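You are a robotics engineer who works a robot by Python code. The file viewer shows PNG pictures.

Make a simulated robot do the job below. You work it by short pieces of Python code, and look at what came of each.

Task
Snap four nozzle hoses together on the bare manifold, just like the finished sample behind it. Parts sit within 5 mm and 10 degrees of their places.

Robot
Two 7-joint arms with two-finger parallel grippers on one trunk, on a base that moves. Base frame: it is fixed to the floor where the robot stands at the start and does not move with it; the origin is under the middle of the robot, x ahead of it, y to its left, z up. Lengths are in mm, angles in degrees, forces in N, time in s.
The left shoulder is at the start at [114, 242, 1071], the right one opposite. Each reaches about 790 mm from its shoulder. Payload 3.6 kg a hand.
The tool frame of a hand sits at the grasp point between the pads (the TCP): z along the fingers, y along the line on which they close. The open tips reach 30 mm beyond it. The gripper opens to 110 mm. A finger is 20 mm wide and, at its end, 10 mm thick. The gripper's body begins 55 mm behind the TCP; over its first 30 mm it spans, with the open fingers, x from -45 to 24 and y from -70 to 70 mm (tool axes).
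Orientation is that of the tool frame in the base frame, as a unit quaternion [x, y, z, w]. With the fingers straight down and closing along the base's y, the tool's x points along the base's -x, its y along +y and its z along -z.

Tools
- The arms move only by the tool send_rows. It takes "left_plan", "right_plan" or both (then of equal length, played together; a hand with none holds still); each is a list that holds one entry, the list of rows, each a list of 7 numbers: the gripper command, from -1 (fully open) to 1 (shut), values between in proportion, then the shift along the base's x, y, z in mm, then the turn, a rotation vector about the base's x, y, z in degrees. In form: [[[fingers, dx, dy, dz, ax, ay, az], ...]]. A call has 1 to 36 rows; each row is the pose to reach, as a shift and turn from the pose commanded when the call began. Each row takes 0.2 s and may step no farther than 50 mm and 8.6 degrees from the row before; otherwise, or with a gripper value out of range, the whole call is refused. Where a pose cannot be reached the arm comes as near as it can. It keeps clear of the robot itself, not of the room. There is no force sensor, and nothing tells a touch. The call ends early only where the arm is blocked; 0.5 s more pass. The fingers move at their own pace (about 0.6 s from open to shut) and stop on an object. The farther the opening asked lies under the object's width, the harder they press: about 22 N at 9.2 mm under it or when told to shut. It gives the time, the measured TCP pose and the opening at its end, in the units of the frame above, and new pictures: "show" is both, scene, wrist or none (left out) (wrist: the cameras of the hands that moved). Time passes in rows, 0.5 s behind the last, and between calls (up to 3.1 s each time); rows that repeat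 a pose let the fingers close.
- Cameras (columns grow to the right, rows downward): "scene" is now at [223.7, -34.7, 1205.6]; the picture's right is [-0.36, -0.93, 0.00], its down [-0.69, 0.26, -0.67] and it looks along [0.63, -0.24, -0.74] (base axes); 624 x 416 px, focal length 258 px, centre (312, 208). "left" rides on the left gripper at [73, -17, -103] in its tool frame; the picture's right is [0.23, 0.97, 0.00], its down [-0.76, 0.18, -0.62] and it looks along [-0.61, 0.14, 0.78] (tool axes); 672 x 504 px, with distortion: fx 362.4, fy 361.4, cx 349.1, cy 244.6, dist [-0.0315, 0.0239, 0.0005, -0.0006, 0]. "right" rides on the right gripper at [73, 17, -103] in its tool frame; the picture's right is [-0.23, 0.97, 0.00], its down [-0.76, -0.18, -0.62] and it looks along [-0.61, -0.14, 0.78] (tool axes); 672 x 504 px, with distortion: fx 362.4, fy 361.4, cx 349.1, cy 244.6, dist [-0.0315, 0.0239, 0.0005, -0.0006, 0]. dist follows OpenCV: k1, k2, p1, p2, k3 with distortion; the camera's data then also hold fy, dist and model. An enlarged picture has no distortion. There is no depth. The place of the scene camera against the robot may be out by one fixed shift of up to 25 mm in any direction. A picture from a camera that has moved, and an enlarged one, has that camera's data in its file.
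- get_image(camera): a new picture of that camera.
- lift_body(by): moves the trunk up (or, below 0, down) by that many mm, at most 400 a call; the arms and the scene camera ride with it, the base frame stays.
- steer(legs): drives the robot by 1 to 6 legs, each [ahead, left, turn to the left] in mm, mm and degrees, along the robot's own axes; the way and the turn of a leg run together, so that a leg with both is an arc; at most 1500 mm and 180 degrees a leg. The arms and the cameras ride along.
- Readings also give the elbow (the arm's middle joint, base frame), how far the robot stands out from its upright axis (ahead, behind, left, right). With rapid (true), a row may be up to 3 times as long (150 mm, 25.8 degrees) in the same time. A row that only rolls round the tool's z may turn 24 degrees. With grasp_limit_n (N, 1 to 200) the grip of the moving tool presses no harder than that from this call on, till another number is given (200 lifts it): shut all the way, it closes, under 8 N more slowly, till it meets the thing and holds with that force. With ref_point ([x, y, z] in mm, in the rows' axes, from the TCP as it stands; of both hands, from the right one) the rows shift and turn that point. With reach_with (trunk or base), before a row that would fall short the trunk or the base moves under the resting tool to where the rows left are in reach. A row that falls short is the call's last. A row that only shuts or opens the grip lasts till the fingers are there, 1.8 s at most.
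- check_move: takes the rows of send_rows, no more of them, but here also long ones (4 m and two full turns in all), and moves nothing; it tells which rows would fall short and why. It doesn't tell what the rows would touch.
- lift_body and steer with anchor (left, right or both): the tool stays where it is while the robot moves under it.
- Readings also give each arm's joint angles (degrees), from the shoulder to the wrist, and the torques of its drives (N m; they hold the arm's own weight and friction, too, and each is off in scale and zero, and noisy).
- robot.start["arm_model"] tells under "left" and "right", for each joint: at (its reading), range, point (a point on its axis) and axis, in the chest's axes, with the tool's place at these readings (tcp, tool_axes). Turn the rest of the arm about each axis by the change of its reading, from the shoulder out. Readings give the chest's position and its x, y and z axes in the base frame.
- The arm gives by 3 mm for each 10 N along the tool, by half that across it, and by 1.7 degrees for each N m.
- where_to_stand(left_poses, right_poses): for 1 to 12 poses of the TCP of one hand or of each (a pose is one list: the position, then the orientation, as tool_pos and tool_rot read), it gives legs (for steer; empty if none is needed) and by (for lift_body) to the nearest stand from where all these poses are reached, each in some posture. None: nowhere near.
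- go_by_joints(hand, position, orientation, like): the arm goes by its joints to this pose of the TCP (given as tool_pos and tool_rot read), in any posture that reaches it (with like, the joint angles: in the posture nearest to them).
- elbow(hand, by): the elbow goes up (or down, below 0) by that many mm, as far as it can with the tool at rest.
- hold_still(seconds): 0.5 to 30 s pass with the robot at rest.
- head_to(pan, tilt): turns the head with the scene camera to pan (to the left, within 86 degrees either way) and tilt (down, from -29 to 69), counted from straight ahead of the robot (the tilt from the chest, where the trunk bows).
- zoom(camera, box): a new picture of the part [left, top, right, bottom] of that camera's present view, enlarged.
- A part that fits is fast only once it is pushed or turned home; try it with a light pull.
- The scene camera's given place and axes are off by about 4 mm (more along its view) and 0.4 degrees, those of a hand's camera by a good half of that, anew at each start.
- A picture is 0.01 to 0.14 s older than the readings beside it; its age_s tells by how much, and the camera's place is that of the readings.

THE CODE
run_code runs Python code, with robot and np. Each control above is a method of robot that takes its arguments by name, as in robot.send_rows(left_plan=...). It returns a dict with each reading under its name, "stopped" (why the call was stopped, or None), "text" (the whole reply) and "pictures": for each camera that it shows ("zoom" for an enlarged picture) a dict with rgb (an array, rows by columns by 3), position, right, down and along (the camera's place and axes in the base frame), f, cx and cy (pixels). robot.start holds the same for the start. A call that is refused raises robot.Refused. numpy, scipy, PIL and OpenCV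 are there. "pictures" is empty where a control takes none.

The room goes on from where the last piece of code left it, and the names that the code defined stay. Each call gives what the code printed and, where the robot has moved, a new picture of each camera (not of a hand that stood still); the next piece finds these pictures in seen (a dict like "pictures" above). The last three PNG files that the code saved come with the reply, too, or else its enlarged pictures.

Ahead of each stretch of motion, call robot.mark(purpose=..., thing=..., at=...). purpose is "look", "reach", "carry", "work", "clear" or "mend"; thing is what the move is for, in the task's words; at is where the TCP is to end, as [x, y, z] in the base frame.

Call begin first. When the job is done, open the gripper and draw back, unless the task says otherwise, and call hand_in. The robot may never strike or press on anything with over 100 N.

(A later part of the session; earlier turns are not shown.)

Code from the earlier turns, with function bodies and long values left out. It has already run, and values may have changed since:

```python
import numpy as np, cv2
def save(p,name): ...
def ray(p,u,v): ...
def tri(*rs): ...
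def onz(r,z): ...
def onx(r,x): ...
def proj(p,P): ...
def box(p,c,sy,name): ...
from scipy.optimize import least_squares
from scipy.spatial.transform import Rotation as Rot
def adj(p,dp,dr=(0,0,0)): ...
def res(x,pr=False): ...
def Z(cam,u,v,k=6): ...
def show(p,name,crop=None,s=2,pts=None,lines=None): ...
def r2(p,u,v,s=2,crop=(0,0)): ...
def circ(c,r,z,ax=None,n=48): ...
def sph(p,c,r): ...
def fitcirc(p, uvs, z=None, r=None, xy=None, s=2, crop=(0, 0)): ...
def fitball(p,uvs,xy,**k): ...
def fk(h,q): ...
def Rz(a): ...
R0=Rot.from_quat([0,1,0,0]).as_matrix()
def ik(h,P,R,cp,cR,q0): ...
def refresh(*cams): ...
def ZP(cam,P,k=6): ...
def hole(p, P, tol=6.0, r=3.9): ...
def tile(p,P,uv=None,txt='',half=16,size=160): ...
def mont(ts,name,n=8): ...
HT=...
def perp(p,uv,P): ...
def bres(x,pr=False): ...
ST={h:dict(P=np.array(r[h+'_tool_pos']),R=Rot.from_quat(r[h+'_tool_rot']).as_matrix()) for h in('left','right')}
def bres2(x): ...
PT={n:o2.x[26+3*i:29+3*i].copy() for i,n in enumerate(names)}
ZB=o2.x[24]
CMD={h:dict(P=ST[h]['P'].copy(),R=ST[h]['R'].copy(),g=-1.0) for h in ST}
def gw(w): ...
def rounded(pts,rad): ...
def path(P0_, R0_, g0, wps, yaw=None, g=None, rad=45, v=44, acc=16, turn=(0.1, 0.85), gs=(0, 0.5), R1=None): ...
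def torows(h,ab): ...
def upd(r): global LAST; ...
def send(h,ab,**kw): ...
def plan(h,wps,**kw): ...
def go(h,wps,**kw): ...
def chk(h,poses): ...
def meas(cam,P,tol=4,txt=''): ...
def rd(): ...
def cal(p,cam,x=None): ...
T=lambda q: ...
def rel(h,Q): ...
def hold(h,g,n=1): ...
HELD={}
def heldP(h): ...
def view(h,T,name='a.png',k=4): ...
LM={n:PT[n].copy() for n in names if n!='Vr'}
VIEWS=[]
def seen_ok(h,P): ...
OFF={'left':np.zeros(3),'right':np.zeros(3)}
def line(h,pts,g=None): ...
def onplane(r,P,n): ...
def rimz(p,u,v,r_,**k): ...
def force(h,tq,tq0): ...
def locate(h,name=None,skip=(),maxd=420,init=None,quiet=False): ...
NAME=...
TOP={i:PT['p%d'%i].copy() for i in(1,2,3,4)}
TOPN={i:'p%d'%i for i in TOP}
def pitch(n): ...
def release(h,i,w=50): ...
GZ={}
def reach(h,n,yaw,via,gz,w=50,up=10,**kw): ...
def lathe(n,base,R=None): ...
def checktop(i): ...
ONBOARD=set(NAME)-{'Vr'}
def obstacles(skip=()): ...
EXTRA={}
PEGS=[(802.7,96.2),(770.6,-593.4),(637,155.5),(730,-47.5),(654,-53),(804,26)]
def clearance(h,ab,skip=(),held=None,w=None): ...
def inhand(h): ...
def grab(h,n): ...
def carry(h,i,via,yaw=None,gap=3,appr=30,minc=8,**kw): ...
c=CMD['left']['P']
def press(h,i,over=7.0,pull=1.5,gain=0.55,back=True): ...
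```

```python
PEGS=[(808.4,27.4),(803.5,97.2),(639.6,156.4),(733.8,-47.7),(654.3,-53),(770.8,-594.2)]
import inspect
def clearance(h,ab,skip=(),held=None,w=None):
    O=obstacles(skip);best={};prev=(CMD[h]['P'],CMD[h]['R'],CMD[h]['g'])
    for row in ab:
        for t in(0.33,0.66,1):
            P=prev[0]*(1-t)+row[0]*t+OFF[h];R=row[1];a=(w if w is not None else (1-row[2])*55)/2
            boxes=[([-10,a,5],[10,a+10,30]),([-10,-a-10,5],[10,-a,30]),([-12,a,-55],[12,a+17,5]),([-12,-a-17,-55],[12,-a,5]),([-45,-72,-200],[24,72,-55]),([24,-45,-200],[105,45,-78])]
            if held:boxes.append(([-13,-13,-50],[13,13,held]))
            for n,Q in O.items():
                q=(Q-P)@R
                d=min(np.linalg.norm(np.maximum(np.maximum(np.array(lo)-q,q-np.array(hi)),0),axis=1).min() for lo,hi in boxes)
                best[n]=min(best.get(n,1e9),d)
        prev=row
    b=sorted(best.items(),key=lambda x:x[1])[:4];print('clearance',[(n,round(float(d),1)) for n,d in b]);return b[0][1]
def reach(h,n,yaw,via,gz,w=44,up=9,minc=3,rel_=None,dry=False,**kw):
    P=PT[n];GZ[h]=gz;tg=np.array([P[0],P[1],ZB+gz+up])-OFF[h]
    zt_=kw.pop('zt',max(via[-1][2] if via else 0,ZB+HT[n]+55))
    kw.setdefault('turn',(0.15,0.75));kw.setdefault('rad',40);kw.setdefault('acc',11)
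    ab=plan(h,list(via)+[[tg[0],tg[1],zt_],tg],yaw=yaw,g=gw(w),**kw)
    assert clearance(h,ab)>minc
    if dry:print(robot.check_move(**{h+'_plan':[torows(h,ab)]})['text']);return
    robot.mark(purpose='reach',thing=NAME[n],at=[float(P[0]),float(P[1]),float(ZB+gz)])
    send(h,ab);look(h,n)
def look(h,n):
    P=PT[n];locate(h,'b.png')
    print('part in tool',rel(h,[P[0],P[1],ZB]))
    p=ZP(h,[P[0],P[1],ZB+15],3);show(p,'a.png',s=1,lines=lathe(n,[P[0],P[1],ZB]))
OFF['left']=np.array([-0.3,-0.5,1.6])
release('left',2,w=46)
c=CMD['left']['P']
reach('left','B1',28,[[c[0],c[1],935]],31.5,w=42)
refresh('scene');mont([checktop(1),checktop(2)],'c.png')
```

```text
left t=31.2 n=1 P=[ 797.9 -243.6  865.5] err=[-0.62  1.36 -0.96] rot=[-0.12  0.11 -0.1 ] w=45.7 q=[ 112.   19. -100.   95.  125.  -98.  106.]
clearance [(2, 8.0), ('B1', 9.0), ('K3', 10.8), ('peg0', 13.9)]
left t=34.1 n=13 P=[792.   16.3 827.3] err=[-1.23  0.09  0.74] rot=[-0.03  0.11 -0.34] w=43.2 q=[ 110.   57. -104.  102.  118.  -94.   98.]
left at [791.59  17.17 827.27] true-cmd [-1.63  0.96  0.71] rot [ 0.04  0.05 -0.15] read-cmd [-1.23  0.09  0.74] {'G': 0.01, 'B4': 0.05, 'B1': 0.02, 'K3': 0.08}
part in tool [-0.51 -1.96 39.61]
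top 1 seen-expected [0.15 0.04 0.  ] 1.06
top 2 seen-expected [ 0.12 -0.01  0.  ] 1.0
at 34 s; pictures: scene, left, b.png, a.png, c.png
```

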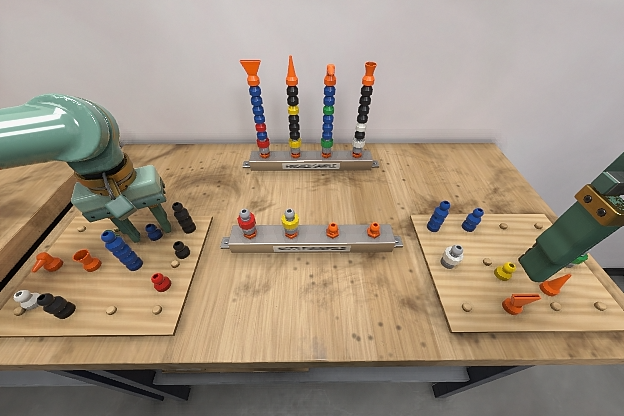

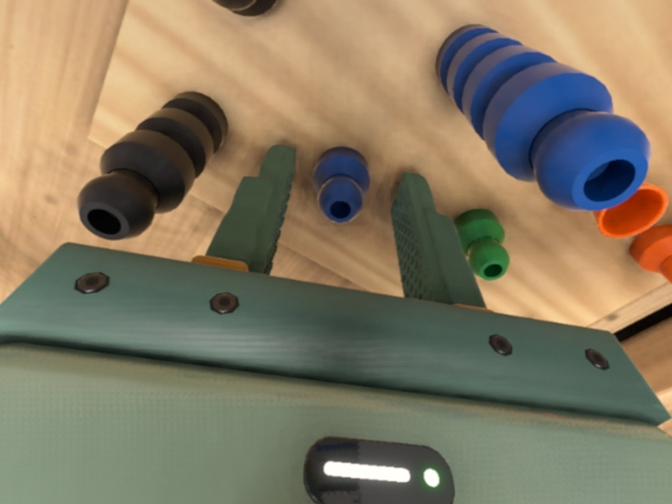

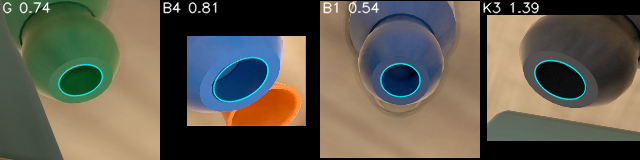

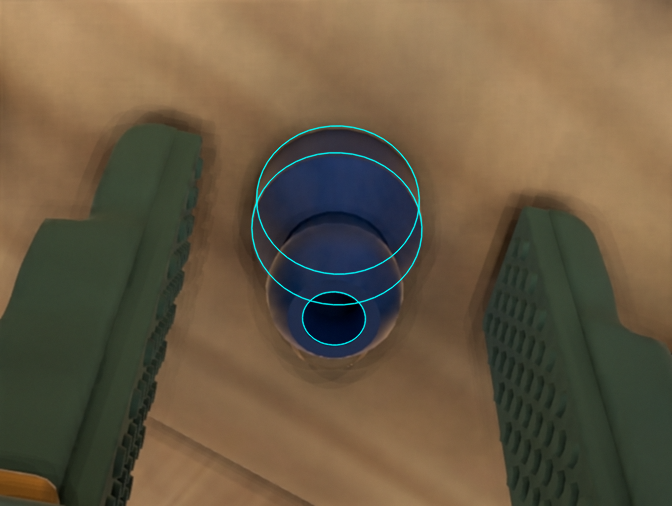

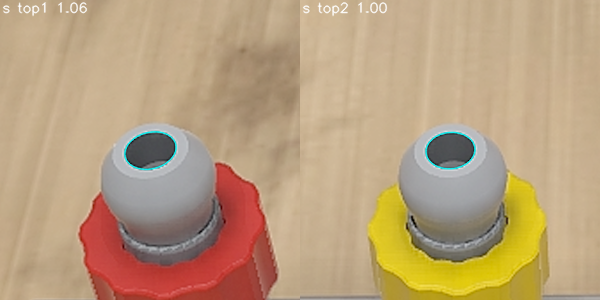

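```python
def grab(h,n,gain=0.6):
    P=PT[n];d=(np.array([P[0],P[1],ZB+GZ[h]])-ST[h]['P']);exp=ST[h]['P']+d;d=d*[gain,gain,1];c=CMD[h]['P'].copy()
    ab=line(h,[c+d*[1,1,0.65],c+d]);assert clearance(h,ab,skip=(n,))>0.8
    send(h,ab+line(h,[c+d],g=1.0))
    LM.pop(n,None);ONBOARD.discard(n)
    locate(h,init=exp);HELD[h]=dict(n=n,zb=ST[h]['P'][2]-ZB,xy=rel(h,[P[0],P[1],ZB])[:2]*[1,0])
    print('zb',HELD[h]['zb'],'part in tool',rel(h,[P[0],P[1],ZB]))
    assert 20<ST[h]['w']<30
grab('left','B1');c=CMD['left']['P']
carry('left',1,[[c[0],c[1],925]],appr=22)
```

```text
clearance [('K3', 9.6), ('peg0', 12.0), ('B4', 19.4), ('G', 23.9)]
left t=35.5 n=3 P=[794.4  16.3 820.4] err=[0.37 0.97 1.95] rot=[-0.03  0.11 -0.34] w=22.8 q=[ 108.   56. -104.  102.  117.  -93.   97.]
left at [793.72  15.71 820.21] true-cmd [-0.3   0.38  1.76] rot [-0.06  0.02 -0.05] read-cmd [0.37 0.97 1.95] {'G': 0.04, 'B4': 0.05}
zb 32.54717711169974 part in tool [ 0.68  0.4  32.55]
clearance [('peg0', 0.0), ('K3', 18.6), ('B4', 21.2), ('G', 33.5)]
Traceback (most recent call last):
  File "code40", line 11, in <module>
    carry('left',1,[[c[0],c[1],925]],appr=22)
    ~~~~~^^^^^^^^^^^^^^^^^^^^^^^^^^^^^^^^^^^^
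  File "code37", line 53, in carry
    assert clearance(h,ab[2:] and ab,skip=(i,'peg0','peg1','peg2','peg3','peg4','peg5'),held=H['zb'],w=ST[h]['w'])>minc
           ^^^^^^^^^^^^^^^^^^^^^^^^^^^^^^^^^^^^^^^^^^^^^^^^^^^^^^^^^^^^^^^^^^^^^^^^^^^^^^^^^^^^^^^^^^^^^^^^^^^^^^^^^^^^
AssertionError
at 36 s; pictures: scene, left, 260_zoom.png, 261_zoom.png
```

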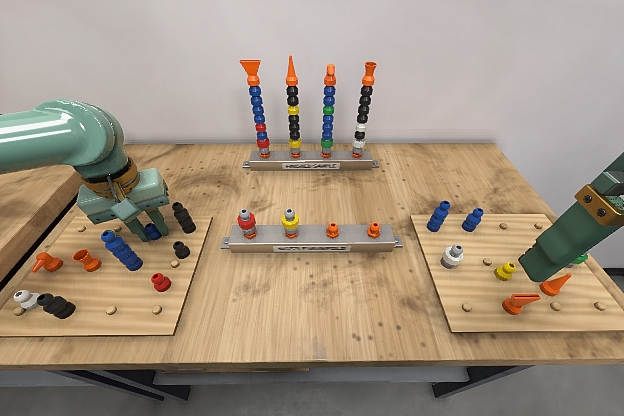

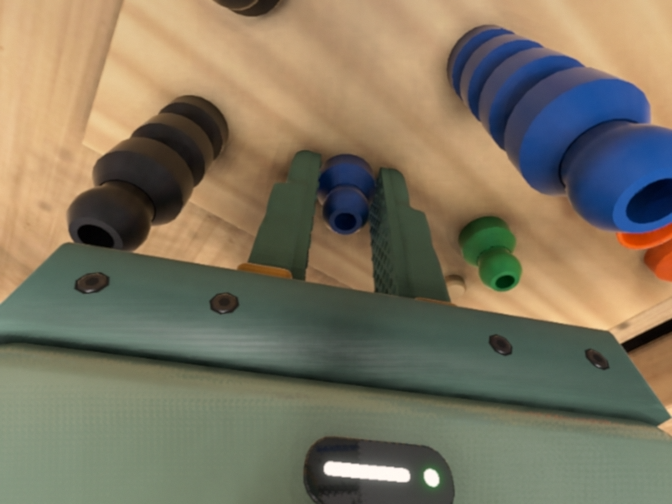

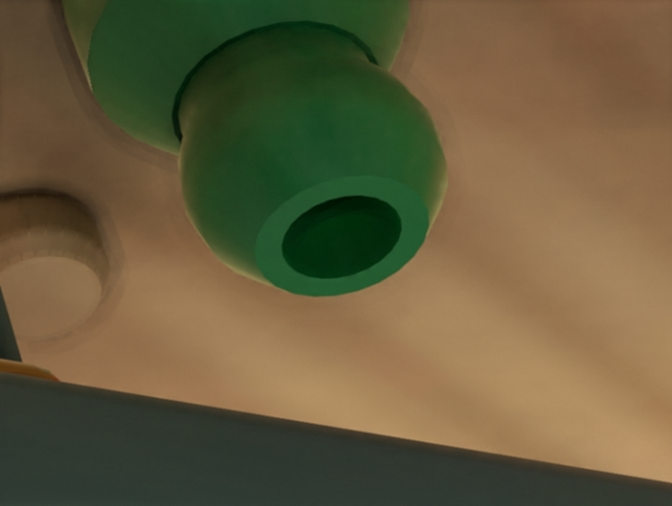

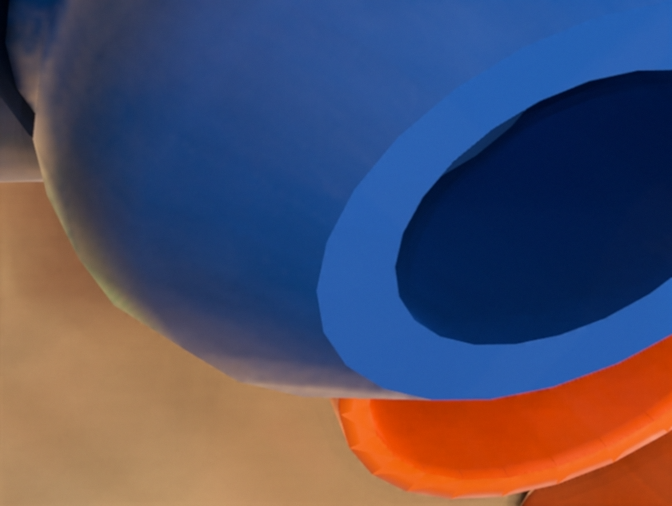

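```python
_obst=obstacles
def obstacles(skip=()):return {k:v for k,v in _obst(skip).items() if k not in skip}
c=CMD['left']['P']
carry('left',1,[[c[0],c[1],925]],appr=22)
```

```text
clearance [('K3', 18.6), ('B4', 21.2), ('G', 33.5), (2, 43.3)]
left t=38.2 n=11 P=[ 792.  -168.5  906.6] err=[-1.42  1.76  0.47] rot=[-0.03  0.11 -0.12] w=22.8 q=[ 120.   31. -104.  103.  131.  -98.  124.]
left at [ 791.65 -169.88  907.59] true-cmd [-1.77  0.38  1.45] rot [-0.02  0.   -0.16] read-cmd [-1.42  1.76  0.47] {'G': 0.12, 'K1': 0.06, 'R': 0.12, 'h2': 0.02}
in hand [-0.49  0.07  1.55] score 0.65 was [0.68 0.  ]
held-target [-0.47  1.48  2.85]
at 38 s; pictures: scene, left, b.png, a.png
```

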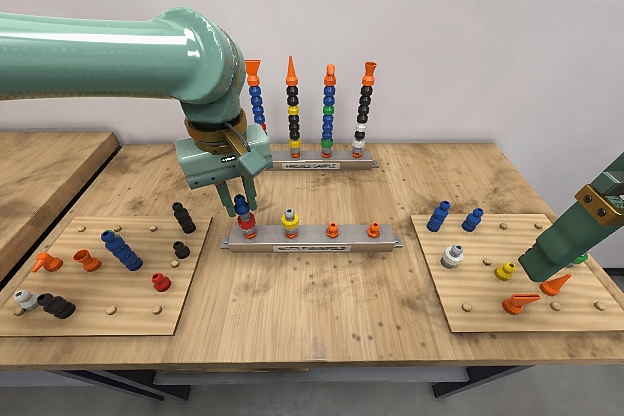

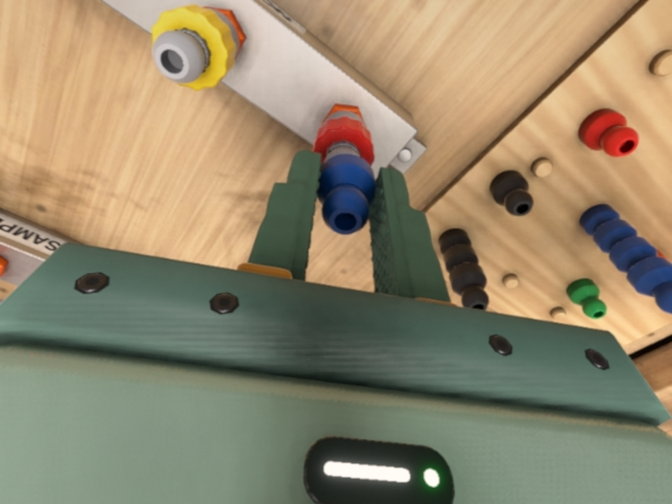

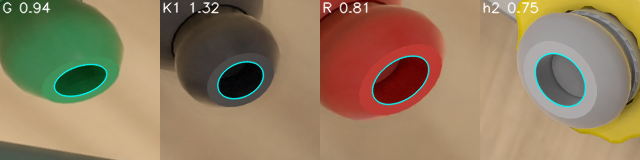

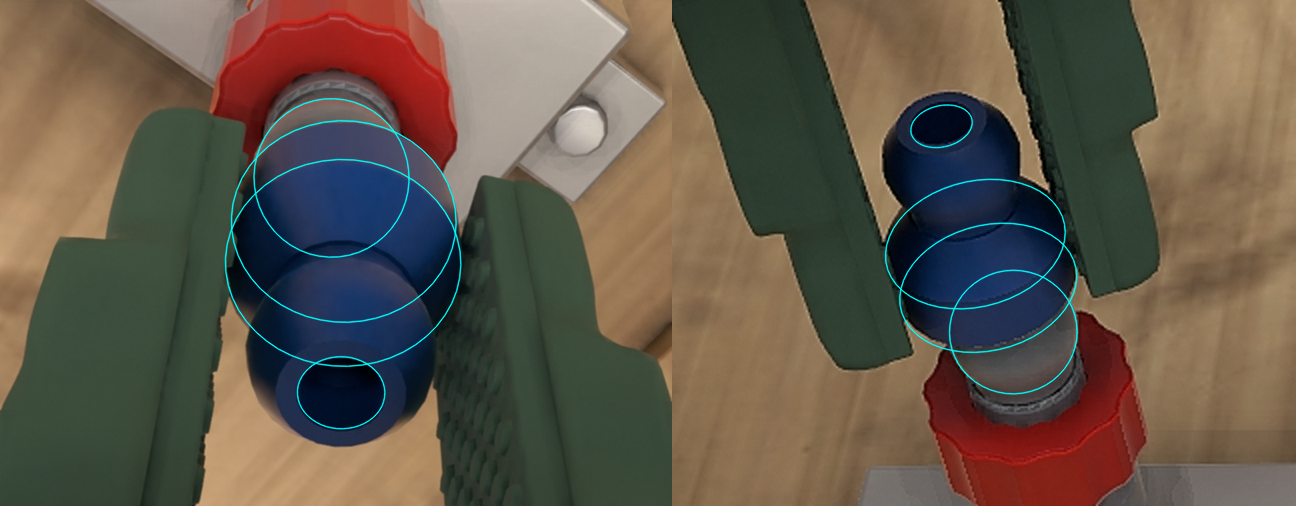

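```python
press('left',1,over=6.5)
```

```text
left t=40.2 n=9 P=[ 793.  -171.8  892.9] err=[-0.68 -0.73 -1.28] rot=[-0.06  0.22 -0.23] w=22.8 q=[ 119.   31. -104.  102.  129.  -97.  123.]
left at [ 792.66 -170.98  892.68] true-cmd [-1.02  0.09 -1.5 ] rot [ 0.01 -0.01 -0.12] read-cmd [-0.68 -0.73 -1.28] {'K1': 0.04, 'R': 0.03, 'h2': 0.03}
in hand [-0.52  0.07  1.55] score 0.64 was [-0.49  0.07]
held-target [  0.57   0.41 -12.05]
at 40 s; pictures: scene, left, b.png, a.png
```

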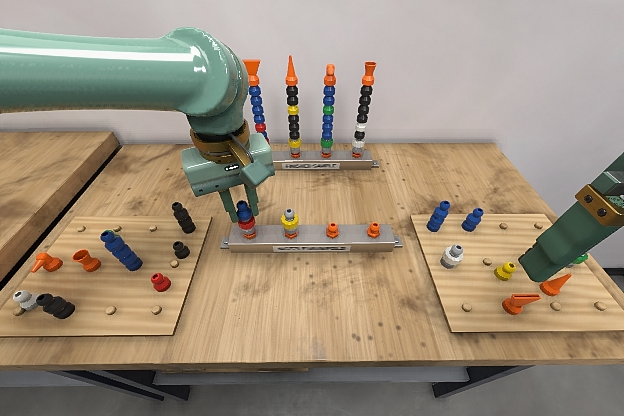

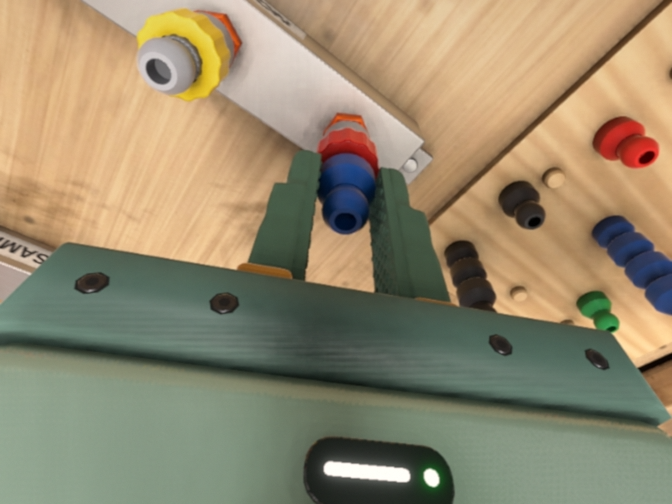

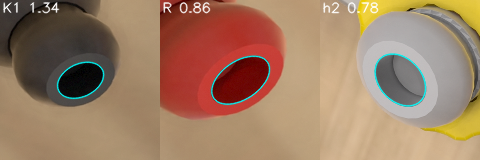

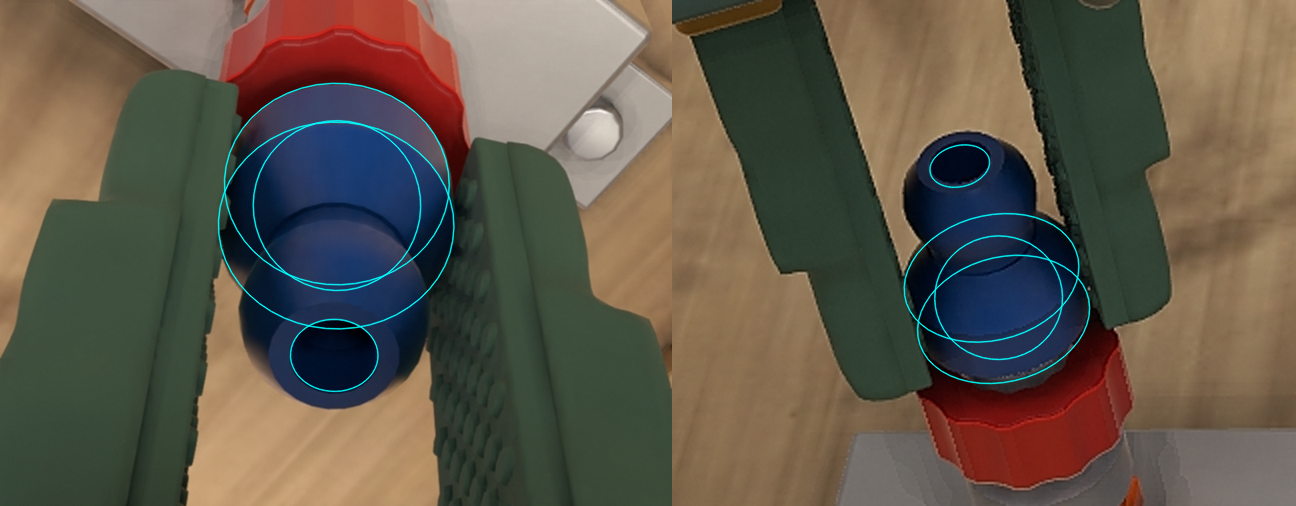

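```python
release('left',1,w=42)
c=CMD['left']['P']
reach('left','R',36,[[c[0],c[1],945]],31.5,w=42,zt=905)
refresh('scene');mont([checktop(1),checktop(2)],'c.png')
```

```text
left t=40.8 n=1 P=[ 794.  -170.1  894.2] err=[0.32 0.97 0.02] rot=[-0.06  0.22 -0.23] w=41.7 q=[ 119.   31. -104.  102.  129.  -97.  123.]
clearance [(1, 8.2), ('R', 9.1), ('peg3', 12.9), ('B4', 13.4)]
left t=43.2 n=10 P=[695.7 -43.2 826.5] err=[ 0.24  0.33 -0.06] rot=[ 0.15  0.29 -0.25] w=41.7 q=[ 115.   60. -111.  128.  113.  -92.  127.]
left at [695.43 -43.61 827.33] true-cmd [-0.03 -0.09  0.77] rot [0. 0. 0.] read-cmd [ 0.24  0.33 -0.06] {}
part in tool [ 0.46 -0.18 39.67]
top 1 seen-expected [ 0.11 -0.05  0.  ] 1.04
top 2 seen-expected [ 0.13 -0.06  0.  ] 1.0
at 43 s; pictures: scene, left, a.png, c.png
```

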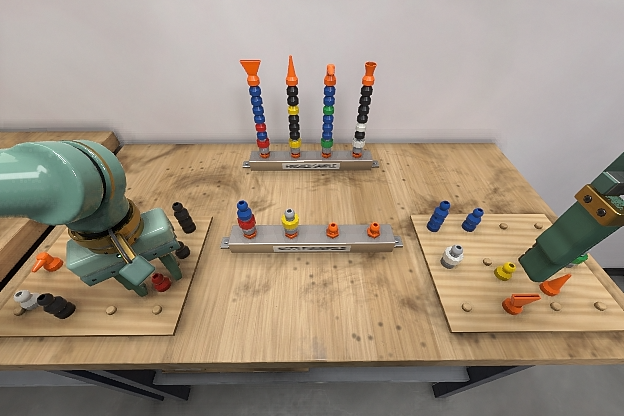

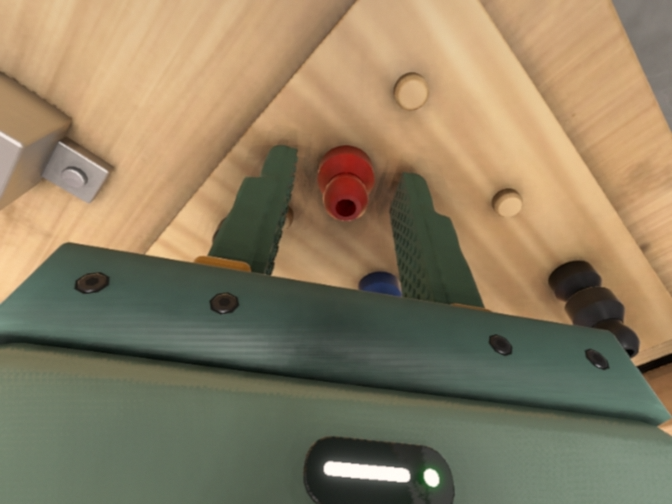

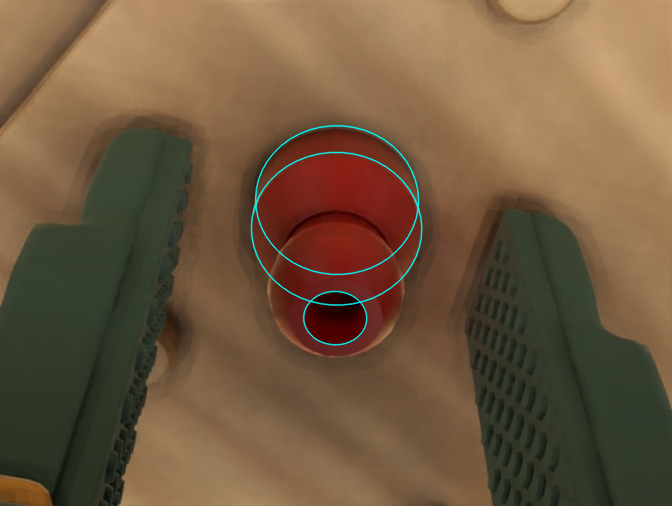

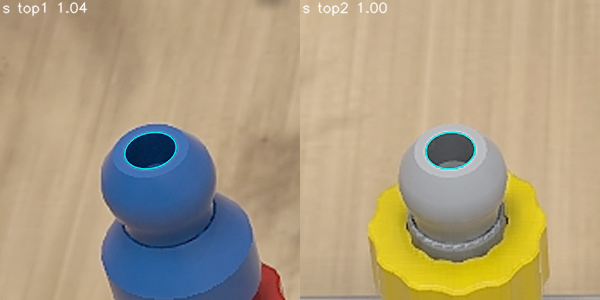

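```python
def hole(p,P,tol=6.0,r=3.9):
    im=cv2.GaussianBlur(p['rgb'].astype(np.float32),(0,0),0.8);g=np.log(0.5*im.max(2)+0.5*im.mean(2)+8)
    c=proj(p,P);sc=p['f']/np.linalg.norm(np.array(P)-p['position'])
    ei=proj(p,circ(P,r-0.6,0,n=32)[:-1])-c;eo=proj(p,circ(P,r+0.7,0,n=32)[:-1])-c
    def sco(U,V):
        mi=lambda e:cv2.remap(g,(U[:,None]+e[None,:,0]).astype(np.float32),(V[:,None]+e[None,:,1]).astype(np.float32),cv2.INTER_LINEAR,borderMode=cv2.BORDER_REPLICATE)
        d=mi(eo)-mi(ei);return np.mean(np.minimum(d,np.median(d,1,keepdims=True)*1.5+0.02),1)
    n=tol*sc;st=max(1,n/40)
    U,V=[a.ravel() for a in np.meshgrid(np.arange(-n,n,st)+c[0],np.arange(-n,n,st)+c[1])]
    S=sco(U,V);i=S.argmax();u,v=U[i],V[i]
    U,V=[a.ravel() for a in np.meshgrid(np.arange(-1.2,1.2,.05)*sc+u,np.arange(-1.2,1.2,.05)*sc+v)]
    S=sco(U,V);w=np.maximum(S-0.85*S.max(),0)+1e-12
    return np.array([U@w,V@w])/w.sum(),S.max()
look('left','R')
def grab(h,n,gain=0.6):
    P=PT[n];d=(np.array([P[0],P[1],ZB+GZ[h]])-ST[h]['P']);exp=ST[h]['P']+d;d=d*[gain,gain,1];c=CMD[h]['P'].copy()
    ab=line(h,[c+d*[1,1,0.65],c+d]);assert clearance(h,ab,skip=(n,))>0.8
    send(h,ab+line(h,[c+d],g=1.0))
    LM.pop(n,None);ONBOARD.discard(n)
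    locate(h,init=exp);k=0.7 if len(VIEWS[-1][3])>=3 else 0.3
    HELD[h]=dict(n=n,zb=k*(ST[h]['P'][2]-ZB)+(1-k)*GZ[h],xy=rel(h,[P[0],P[1],ZB])[:2]*[k,0])
    print('zb',HELD[h]['zb'],'part in tool',rel(h,[P[0],P[1],ZB]))
    assert 20<ST[h]['w']<30
assert np.abs(rel('left',[*PT['R'][:2],ZB])-[0,0,40]).max()<2.5
grab('left','R');c=CMD['left']['P']
carry('left',1,[[c[0],c[1],900],[750,-120,950]],appr=22)
```

```text
left at [695.56 -43.61 827.39] true-cmd [ 0.1  -0.08  0.83] rot [ 0. -0.  0.] read-cmd [ 0.24  0.33 -0.06] {'R': 0.0}
part in tool [ 0.57 -0.11 39.73]
clearance [('peg3', 12.4), ('B4', 12.9), ('peg4', 21.6), ('K1', 25.1)]
left t=44.4 n=3 P=[695.3 -44.1 820.7] err=[ 0.07 -0.32  2.37] rot=[ 0.15  0.29 -0.25] w=21.3 q=[ 114.   60. -112.  127.  112.  -91.  126.]
left at [695.16 -44.03 819.16] true-cmd [-0.06 -0.25  0.83] rot [0. 0. 0.] read-cmd [ 0.07 -0.32  2.37] {}
zb 31.499999999999996 part in tool [ 0.   0.  31.5]
clearance [('B4', 13.0), ('K1', 28.9), ('K3', 47.2), (2, 50.0)]
left t=47.0 n=11 P=[ 792.3 -170.3  925.9] err=[-0.52  0.28  0.82] rot=[-0.04  0.11 -0.11] w=21.3 q=[ 124.   31. -105.  102.  135.  -98.  131.]
left at [ 790.88 -170.31  927.55] true-cmd [-1.94  0.27  2.46] rot [ 0.12  0.03 -0.16] read-cmd [-0.52  0.28  0.82] {'B4': 0.03, 'K1': 0.01, 'h2': 0.03}
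in hand [1.64 0.01 0.5 ] score 0.67 was [0. 0.]
held-target [-2.99 -0.12  3.86]
at 47 s; pictures: scene, left, b.png, a.png
```

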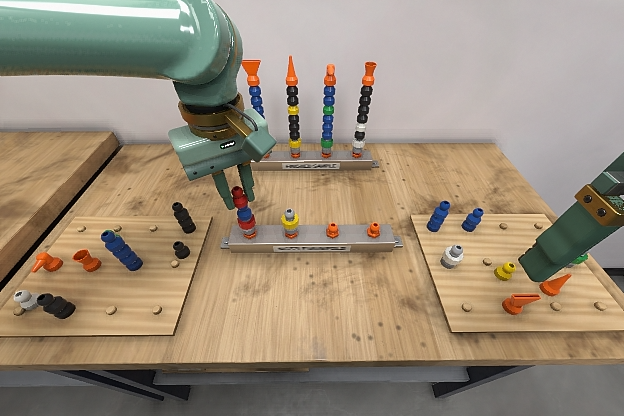

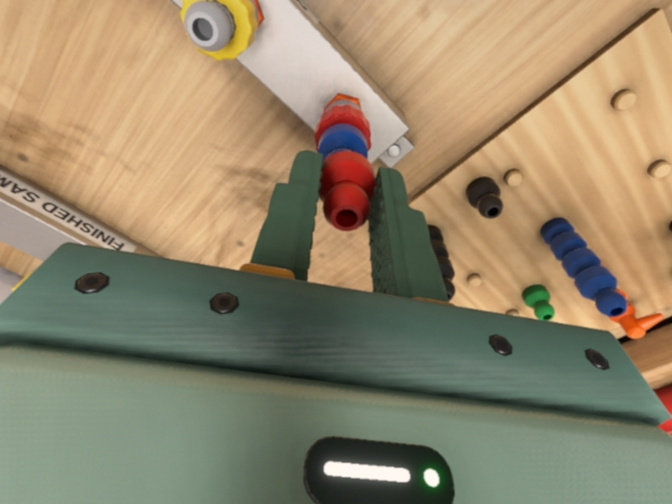

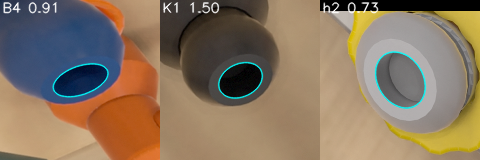

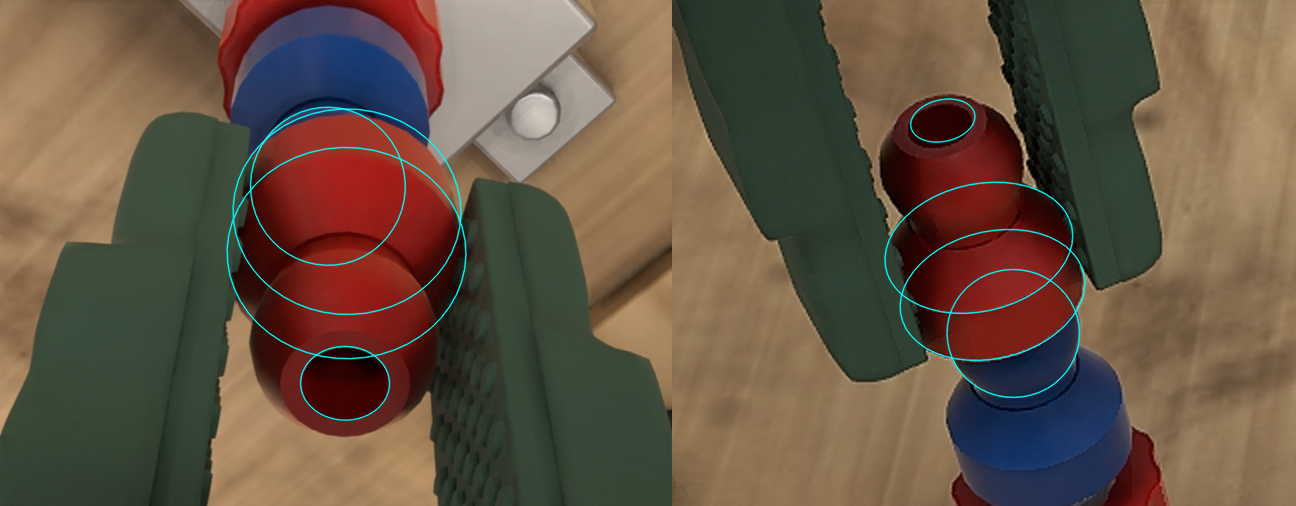

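```python
h='left';B_=heldP(h)
pa=ZP(h,B_+[0,0,16],4);pb=ZP('scene',B_+[0,0,12])
def gam(p):q=dict(p);q['rgb']=(255*(p['rgb']/255.)**0.6).astype(np.uint8);return q
show(gam(pa),'a.png',crop=[180,40,500,440],s=2.5);show(gam(pb),'b.png',crop=[212,108,412,308],s=5)
```

```text
at 47 s; pictures: a.png, b.png
```

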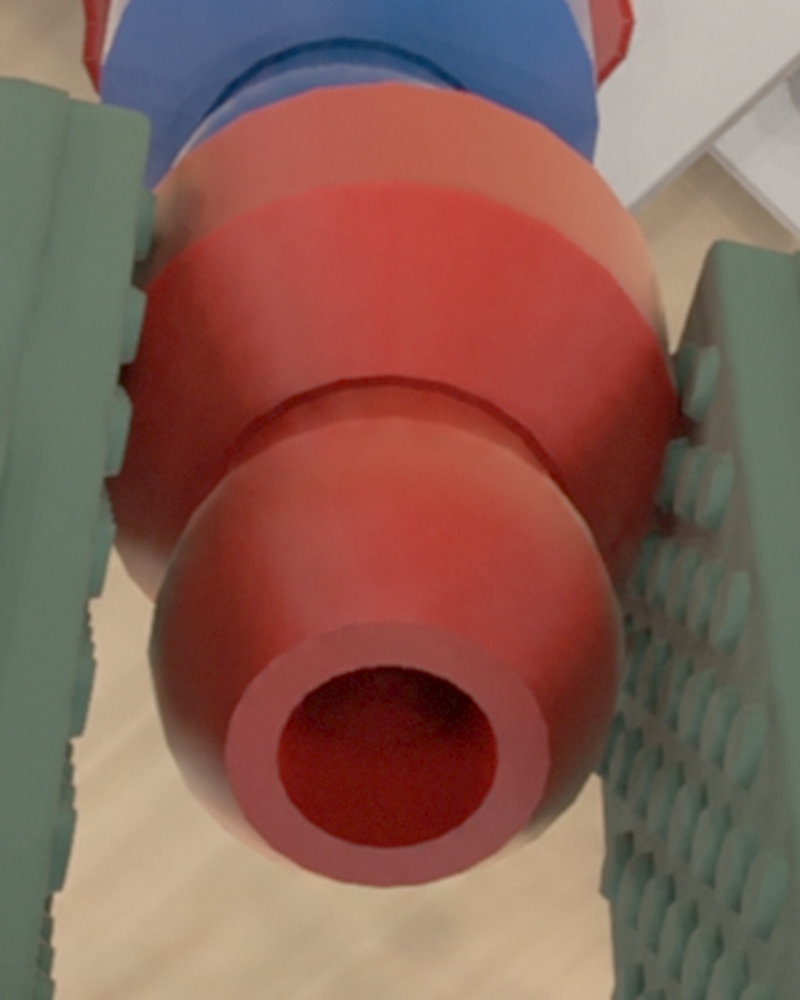

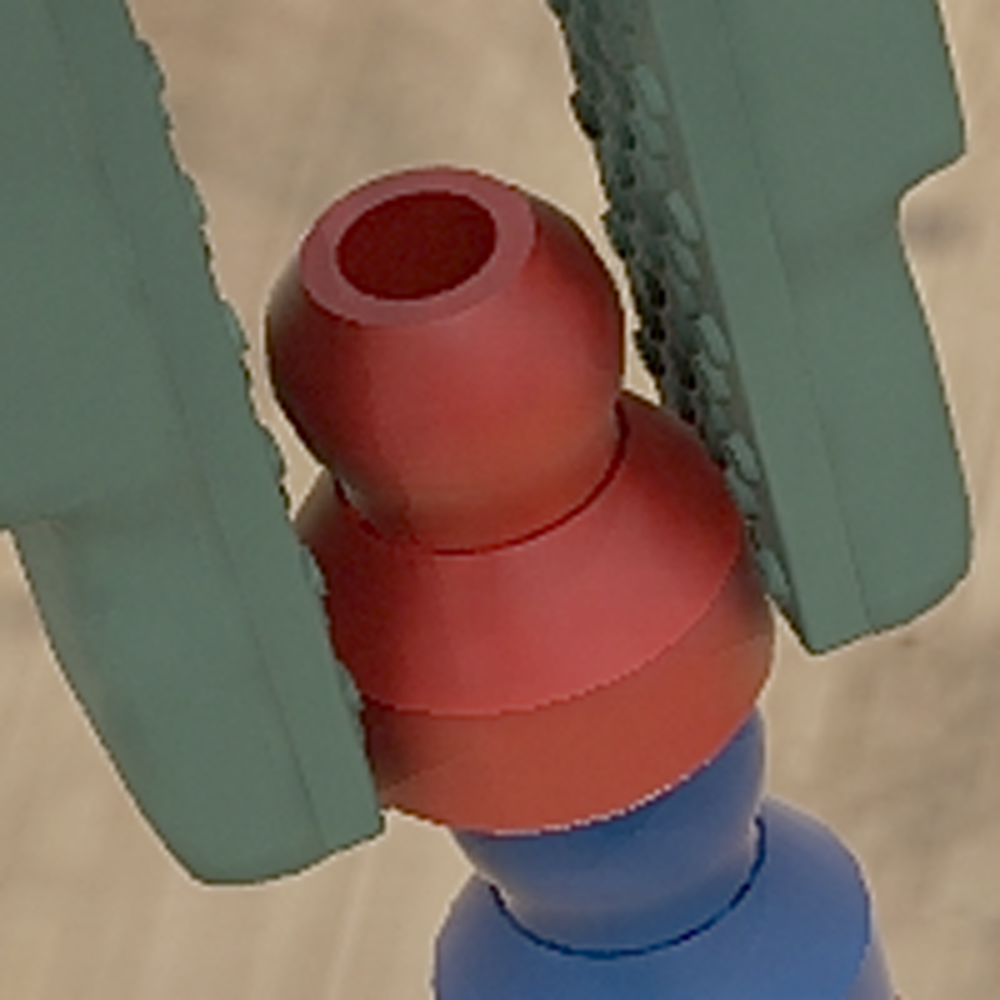

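```python
def posefit(obs,base0,R0_=np.eye(3),prior=3.0):
    # obs: (ray,(r,z)); the circle of radius r at height z along the part's axis
    def f(x):
        Rm=Rot.from_rotvec(np.radians([x[3],x[4],0])).as_matrix()@R0_;b_=base0+x[:3];a=Rm[:,2];r=[]
        for (o_,d_),(rr,zz),wt in obs:
            c=b_+a*zz;Q=o_+d_*((c-o_)@a)/(d_@a);r.append((np.linalg.norm(Q-c)-rr)/wt)
        return np.r_[r,x[:3]/prior,x[3:]/6]
    q=least_squares(f,np.zeros(5),loss='soft_l1');return base0+q.x[:3],q.x[3:],q.fun[:-5]
ka=dict(s=2.5,crop=(180,40));kb=dict(s=5,crop=(212,108));ob=[]
for pts,cz in[([(200,143),(290,97),(390,83),(500,102),(600,175),(650,260)],(11.9,0)),([(180,255),(280,197),(390,182),(500,205),(600,280),(655,350)],(11.9,8.8)),
 ([(227,750),(390,622),(549,750),(390,887),(275,662),(505,662)],(5.75,31)),([(278,755),(388,666),(497,755),(388,847)],(3.9,31))]:
    ob+=[(r2(pa,u,v,**ka),cz,0.1) for u,v in pts]
print('hand only',posefit(ob,B_)[0]-B_,posefit(ob,B_)[1:])
for pts,cz in[([(420,815),(520,833),(640,810),(730,745),(772,660)],(11.9,0)),([(365,698),(460,715),(580,693),(680,630),(738,540)],(11.9,8.8)),([(337,255),(410,300),(497,235),(425,190)],(3.9,31))]:
    ob+=[(r2(pb,u,v,**kb),cz,0.2) for u,v in pts]
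b_,tl,rs=posefit(ob,B_);print('both',b_-B_,tl,rs,'in tool',rel(h,b_),'vs target',b_-TOP[1])
```

```text
hand only [ 1.53  1.13 -2.66] (array([-0.55, -0.46]), array([ 0.49,  0.3 ,  0.3 ,  1.97,  0.74,  0.58, -0.84, -0.34, -1.11, -1.75, -4.64, -1.34,  0.38,  0.27,  0.49, -0.05, -0.11,  0.71,  0.53,  0.51,  0.26,
        0.21]))
both [ 1.31  0.79 -1.57] [-0.21 -0.92] [ 0.25  0.39  0.63  2.45  1.24  0.85 -1.44 -0.72 -1.33 -1.82 -4.61 -1.42 -0.21 -0.24 -0.02 -1.44 -0.56  0.24  0.11  0.28 -0.08 -0.86 -1.96 -0.27  1.86  1.
 -0.07 -0.72 -1.5  -2.2  -2.86 -0.86 -0.33  1.24  0.5  -0.76] in tool [ 0.11 -0.12 33.07] vs target [-1.67  0.67  2.29]
at 47 s; pictures: none, as the robot has not moved
```

```python
def inhand(h,depth=False):
    H=HELD[h];n=H['n'];zt_=H['zb']-HT[n]
    if n[0]=='N' or zt_<-22:return None
    Ph=ST[h]['P']+ST[h]['R']@[*H['xy'],zt_];a=meas(h,Ph,tol=2.5,txt='held');q=rel(h,a['Q'])
    if a['s']<0.25:print('in hand: bore not found');return
    if depth:
        b=meas('scene',a['Q'],tol=2);o_,d_=a['ray']
        def f(t):
            Q=a['Q']+d_*t[0];u=rel(h,Q);r=[(u[0]-H['xy'][0])/0.8,(u[2]-zt_)/1.2]
            if b['s']>0.35:r+=list(np.cross(Q-b['ray'][0],b['ray'][1])/0.35)
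            return r
        q=rel(h,a['Q']+d_*least_squares(f,[0.],loss='soft_l1').x[0])
    print('in hand',q+[0,0,HT[n]],'score',round(a['s'],2),'was',H['xy'],round(H['zb'],2))
    H['xy']=q[:2];H['zb']=q[2]+HT[n]
def carry(h,i,via,yaw=None,gap=3.5,appr=24,minc=8,dry=False,**kw):
    T=TOP[i];H=HELD[h];R1=CMD[h]['R'] if yaw is None else Rz(yaw)@R0
    tg=T+[0,0,gap]-R1@[*H['xy'],H['zb']]-OFFM[h]
    kw.setdefault('turn',(0.15,0.75));kw.setdefault('rad',40);kw.setdefault('acc',10)
    ab=plan(h,list(via)+[tg+[0,0,appr],tg],yaw=yaw,**kw)
    assert clearance(h,ab,skip=(i,'peg0','peg1','peg2','peg3','peg4','peg5'),held=H['zb'],w=ST[h]['w'])>minc
    if dry:print(robot.check_move(**{h+'_plan':[torows(h,ab)]})['text']);return
    robot.mark(purpose='carry',thing=NAME[H['n']],at=[float(a) for a in tg+OFFM[h]-[0,0,gap+10.6]])
    send(h,ab);locate(h,'b.png',skip=(TOPN[i],));inhand(h,True);view(h,T)
OFFM={'left':np.array([-1.5,0,1.6]),'right':np.zeros(3)}
HELD['left'].update(xy=np.array([0.1,-0.1]),zb=33.3)
press('left',1,over=6.5,pull=1.0,gain=0.6)
```

```text
left t=49.0 n=9 P=[ 794.2 -169.9  912.9] err=[ 0.37  1.1  -0.52] rot=[-0.18  0.18 -0.11] w=21.2 q=[ 121.   31. -104.  102.  132.  -98.  131.]
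left at [ 792.89 -170.66  914.39] true-cmd [-0.93  0.34  0.96] rot [-0.02 -0.    0.02] read-cmd [ 0.37  1.1  -0.52] {'K1': 0.01, 'h2': 0.01}
in hand [ 0.3  0.  33.3] score 0.65 was [ 0.1 -0.1] 33.3
held-target [  0.13   0.24 -11.1 ]
at 49 s; pictures: scene, left, b.png, a.png
```

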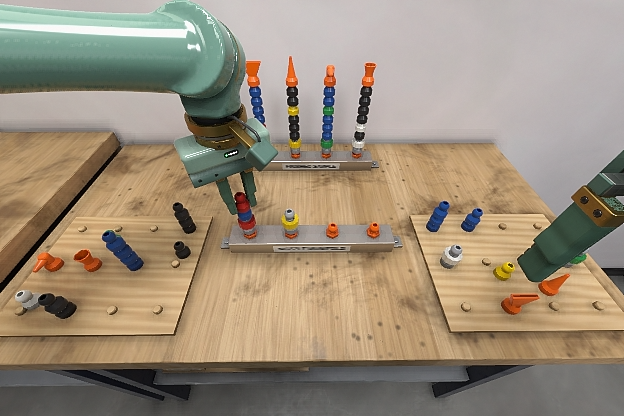

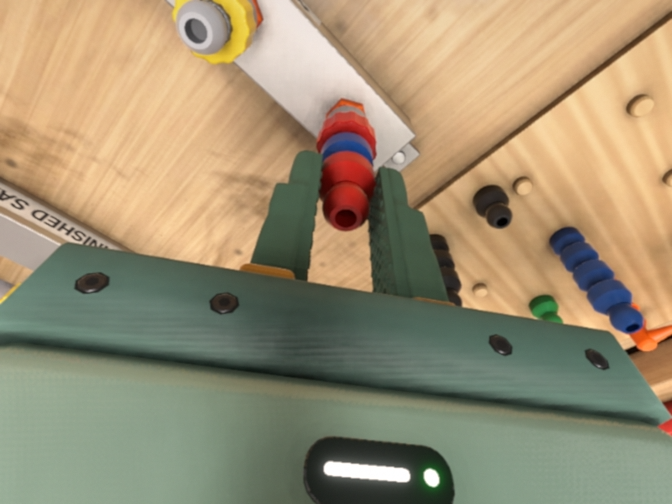

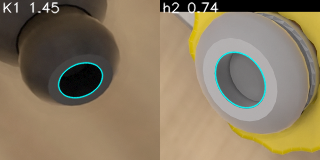

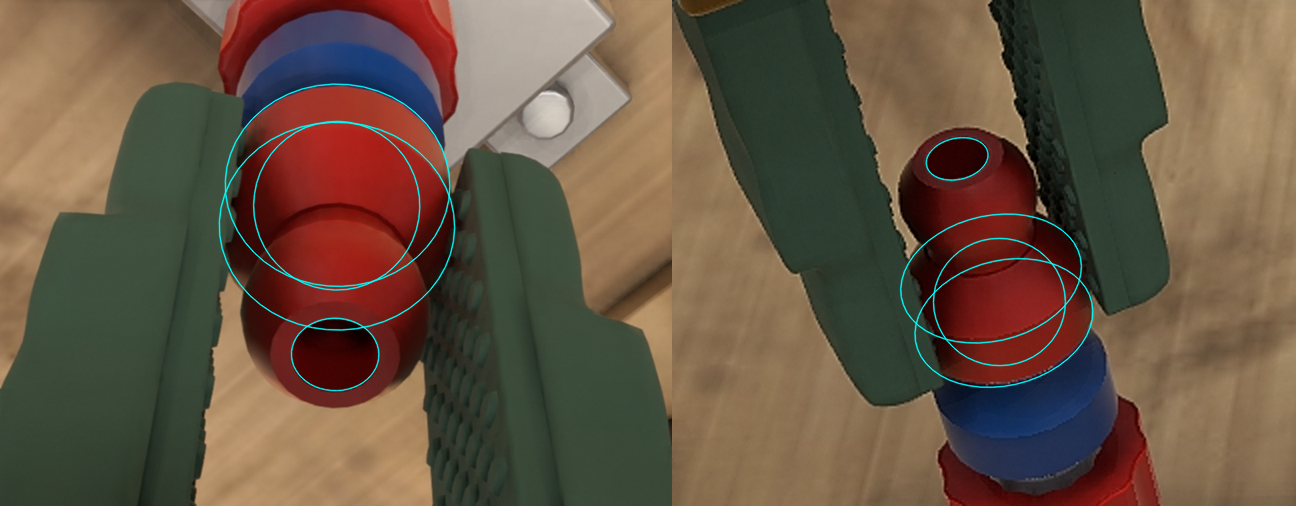

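```python
release('left',1,w=42)
c=CMD['left']['P']
reach('left','K3',4,[[c[0],c[1],965]],32.5,w=44,zt=930)
refresh('scene');mont([checktop(1),checktop(2)],'c.png')
CMD['right']['P']=np.mean([[634.4,-532.7,1030.0],[634.8,-532.9,1029.6],[634.8,-532.8,1029.7]],0)
reach('right','Vw',4,[],42,w=50,zt=925,rad=70)
```

```text
left t=49.6 n=1 P=[ 793.4 -168.8  913.9] err=[-0.43  2.2   0.48] rot=[-0.07  0.22 -0.11] w=41.7 q=[ 121.   31. -104.  102.  132.  -98.  131.]
clearance [(1, 8.2), ('K3', 10.0), ('peg0', 31.3), ('B4', 32.9)]
left t=52.3 n=11 P=[814.5 -41.5 828.5] err=[0.76 0.23 0.94] rot=[-0.    0.11 -0.22] w=43.8 q=[104.  48. -97.  99. 118. -99.  82.]
left at [813.43 -41.76 828.78] true-cmd [-0.31 -0.03  1.22] rot [ 0.  0. -0.] read-cmd [0.76 0.23 0.94] {'K1': 0.01}
part in tool [ 0.02 -0.47 41.12]
top 1 seen-expected [ 0.15 -0.1   0.  ] 1.07
top 2 seen-expected [ 0.17 -0.08  0.  ] 1.03
clearance [('Vw', 10.5), ('peg5', 30.6), ('Y', 38.5), ('B3', 43.5)]
right t=55.3 n=10 P=[ 768.5 -527.1  839.8] err=[ 1.27 -1.46  1.14] rot=[-0.    0.    0.01] w=49.7 q=[  98.   55.  -89.  118. -130.  106. -151.]
right at [ 767.13 -527.5   839.59] true-cmd [-0.1  -1.86  0.93] rot [ 0.04  0.01 -0.1 ] read-cmd [ 1.27 -1.46  1.14] {'Vw': 0.06, 'Y': 0.06}
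part in tool [-0.23  1.81 51.94]
at 55 s; pictures: scene, right, left, c.png, b.png, a.png
```

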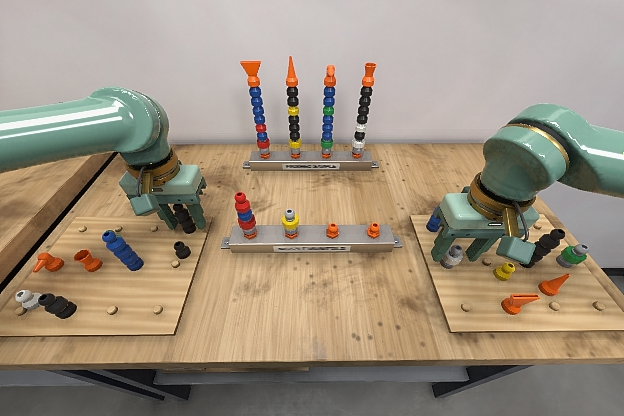

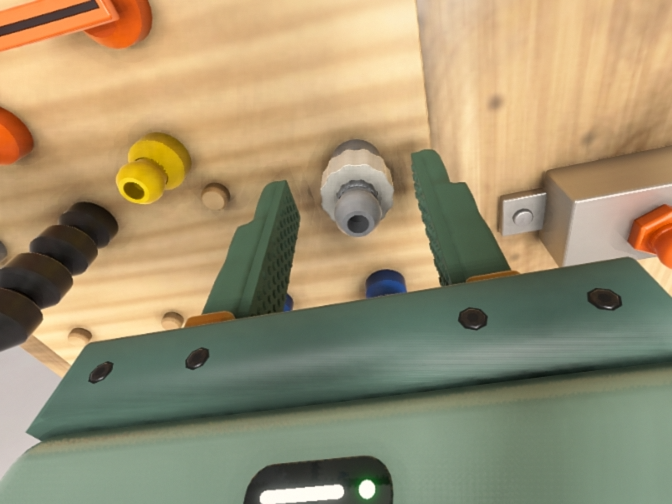

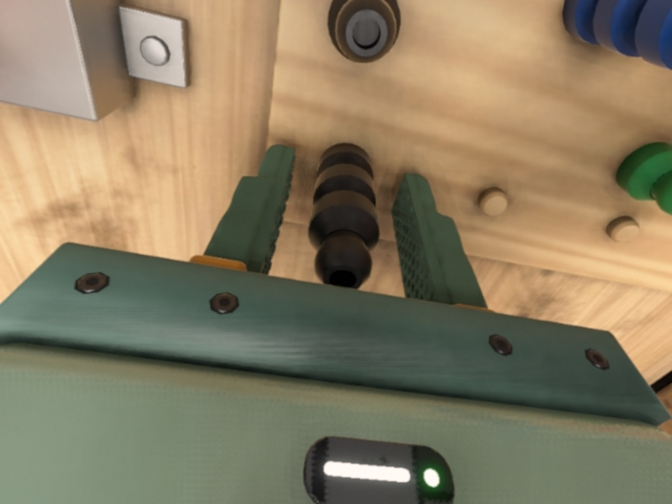

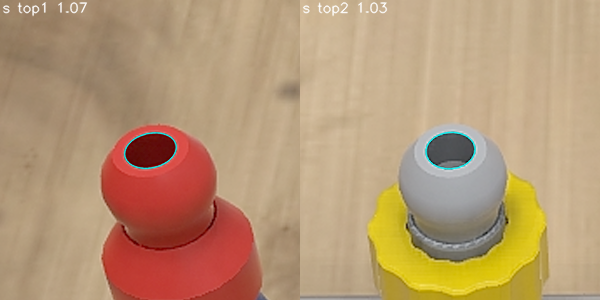

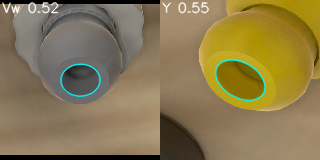

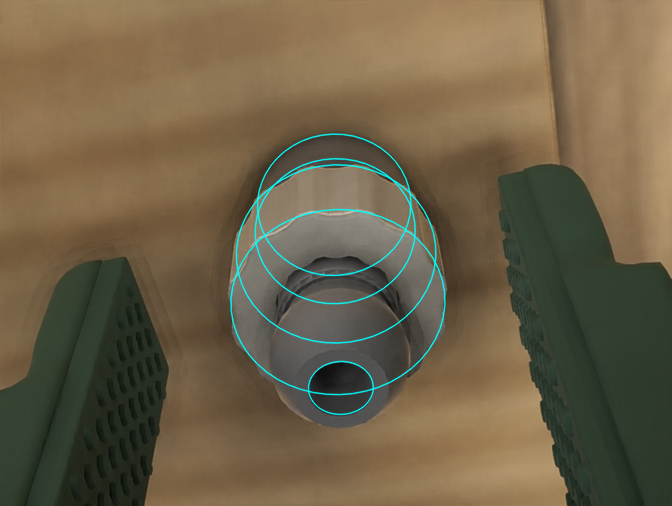

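```python
a=meas('scene',PT['Vg'],tol=6);b=meas('scene',PT['K4'],tol=4);print(a['Q'],a['s'],b['Q']-PT['K4'])
PT['Vg']=a['Q']-(b['Q']-PT['K4'])*[1,1,0];LM['Vg']=PT['Vg'].copy();print(PT['Vg'])
mont([a['tile'],b['tile']],'c.png')
OFF['right']=np.array([0,-1,0.9]);OFFM['right']=np.array([-0.5,0,0.9])
grab('right','Vw');c=CMD['right']['P']
carry('right',4,[[c[0],c[1],905]])
```

```text
[ 781.98 -735.37  835.66] 1.0431242 [-0.23  0.16  0.  ]
[ 782.21 -735.54  835.66]
clearance [('peg5', 27.4), ('Y', 36.1), ('B3', 36.5), ('Nf', 52.6)]
right t=56.9 n=3 P=[ 767.7 -528.1  828.7] err=[ 0.4  -3.58 -0.02] rot=[ 0.   -0.11  0.01] w=27.8 q=[  97.   54.  -89.  118. -131.  105. -150.]
right at [ 766.67 -526.33  829.91] true-cmd [-0.62 -1.8   1.19] rot [-0.01  0.   -0.01] read-cmd [ 0.4  -3.58 -0.02] {'Y': 0.01}
zb 42.07622970313861 part in tool [-0.61  0.65 42.25]
clearance [('B3', 38.2), (3, 46.1), ('Y', 47.0), ('B2', 54.7)]
right t=59.0 n=9 P=[ 808.8 -395.6  879.1] err=[ 0.33 -0.42  0.34] rot=[ 0.   -0.11  0.01] w=27.8 q=[ 103.   29.  -87.  101. -129.  112. -146.]
right at [ 808.73 -396.27  879.51] true-cmd [ 0.27 -1.09  0.75] rot [ 0.   -0.01 -0.1 ] read-cmd [ 0.33 -0.42  0.34] {'B3': 0.05, 'B2': 0.03, 'p3': 0.03}
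in hand [-0.88 -0.07 41.28] score 0.56 was [-0.18  0.  ] 42.08
held-target [ 1.47 -1.11  4.15]
at 59 s; pictures: scene, right, c.png, b.png, a.png
```

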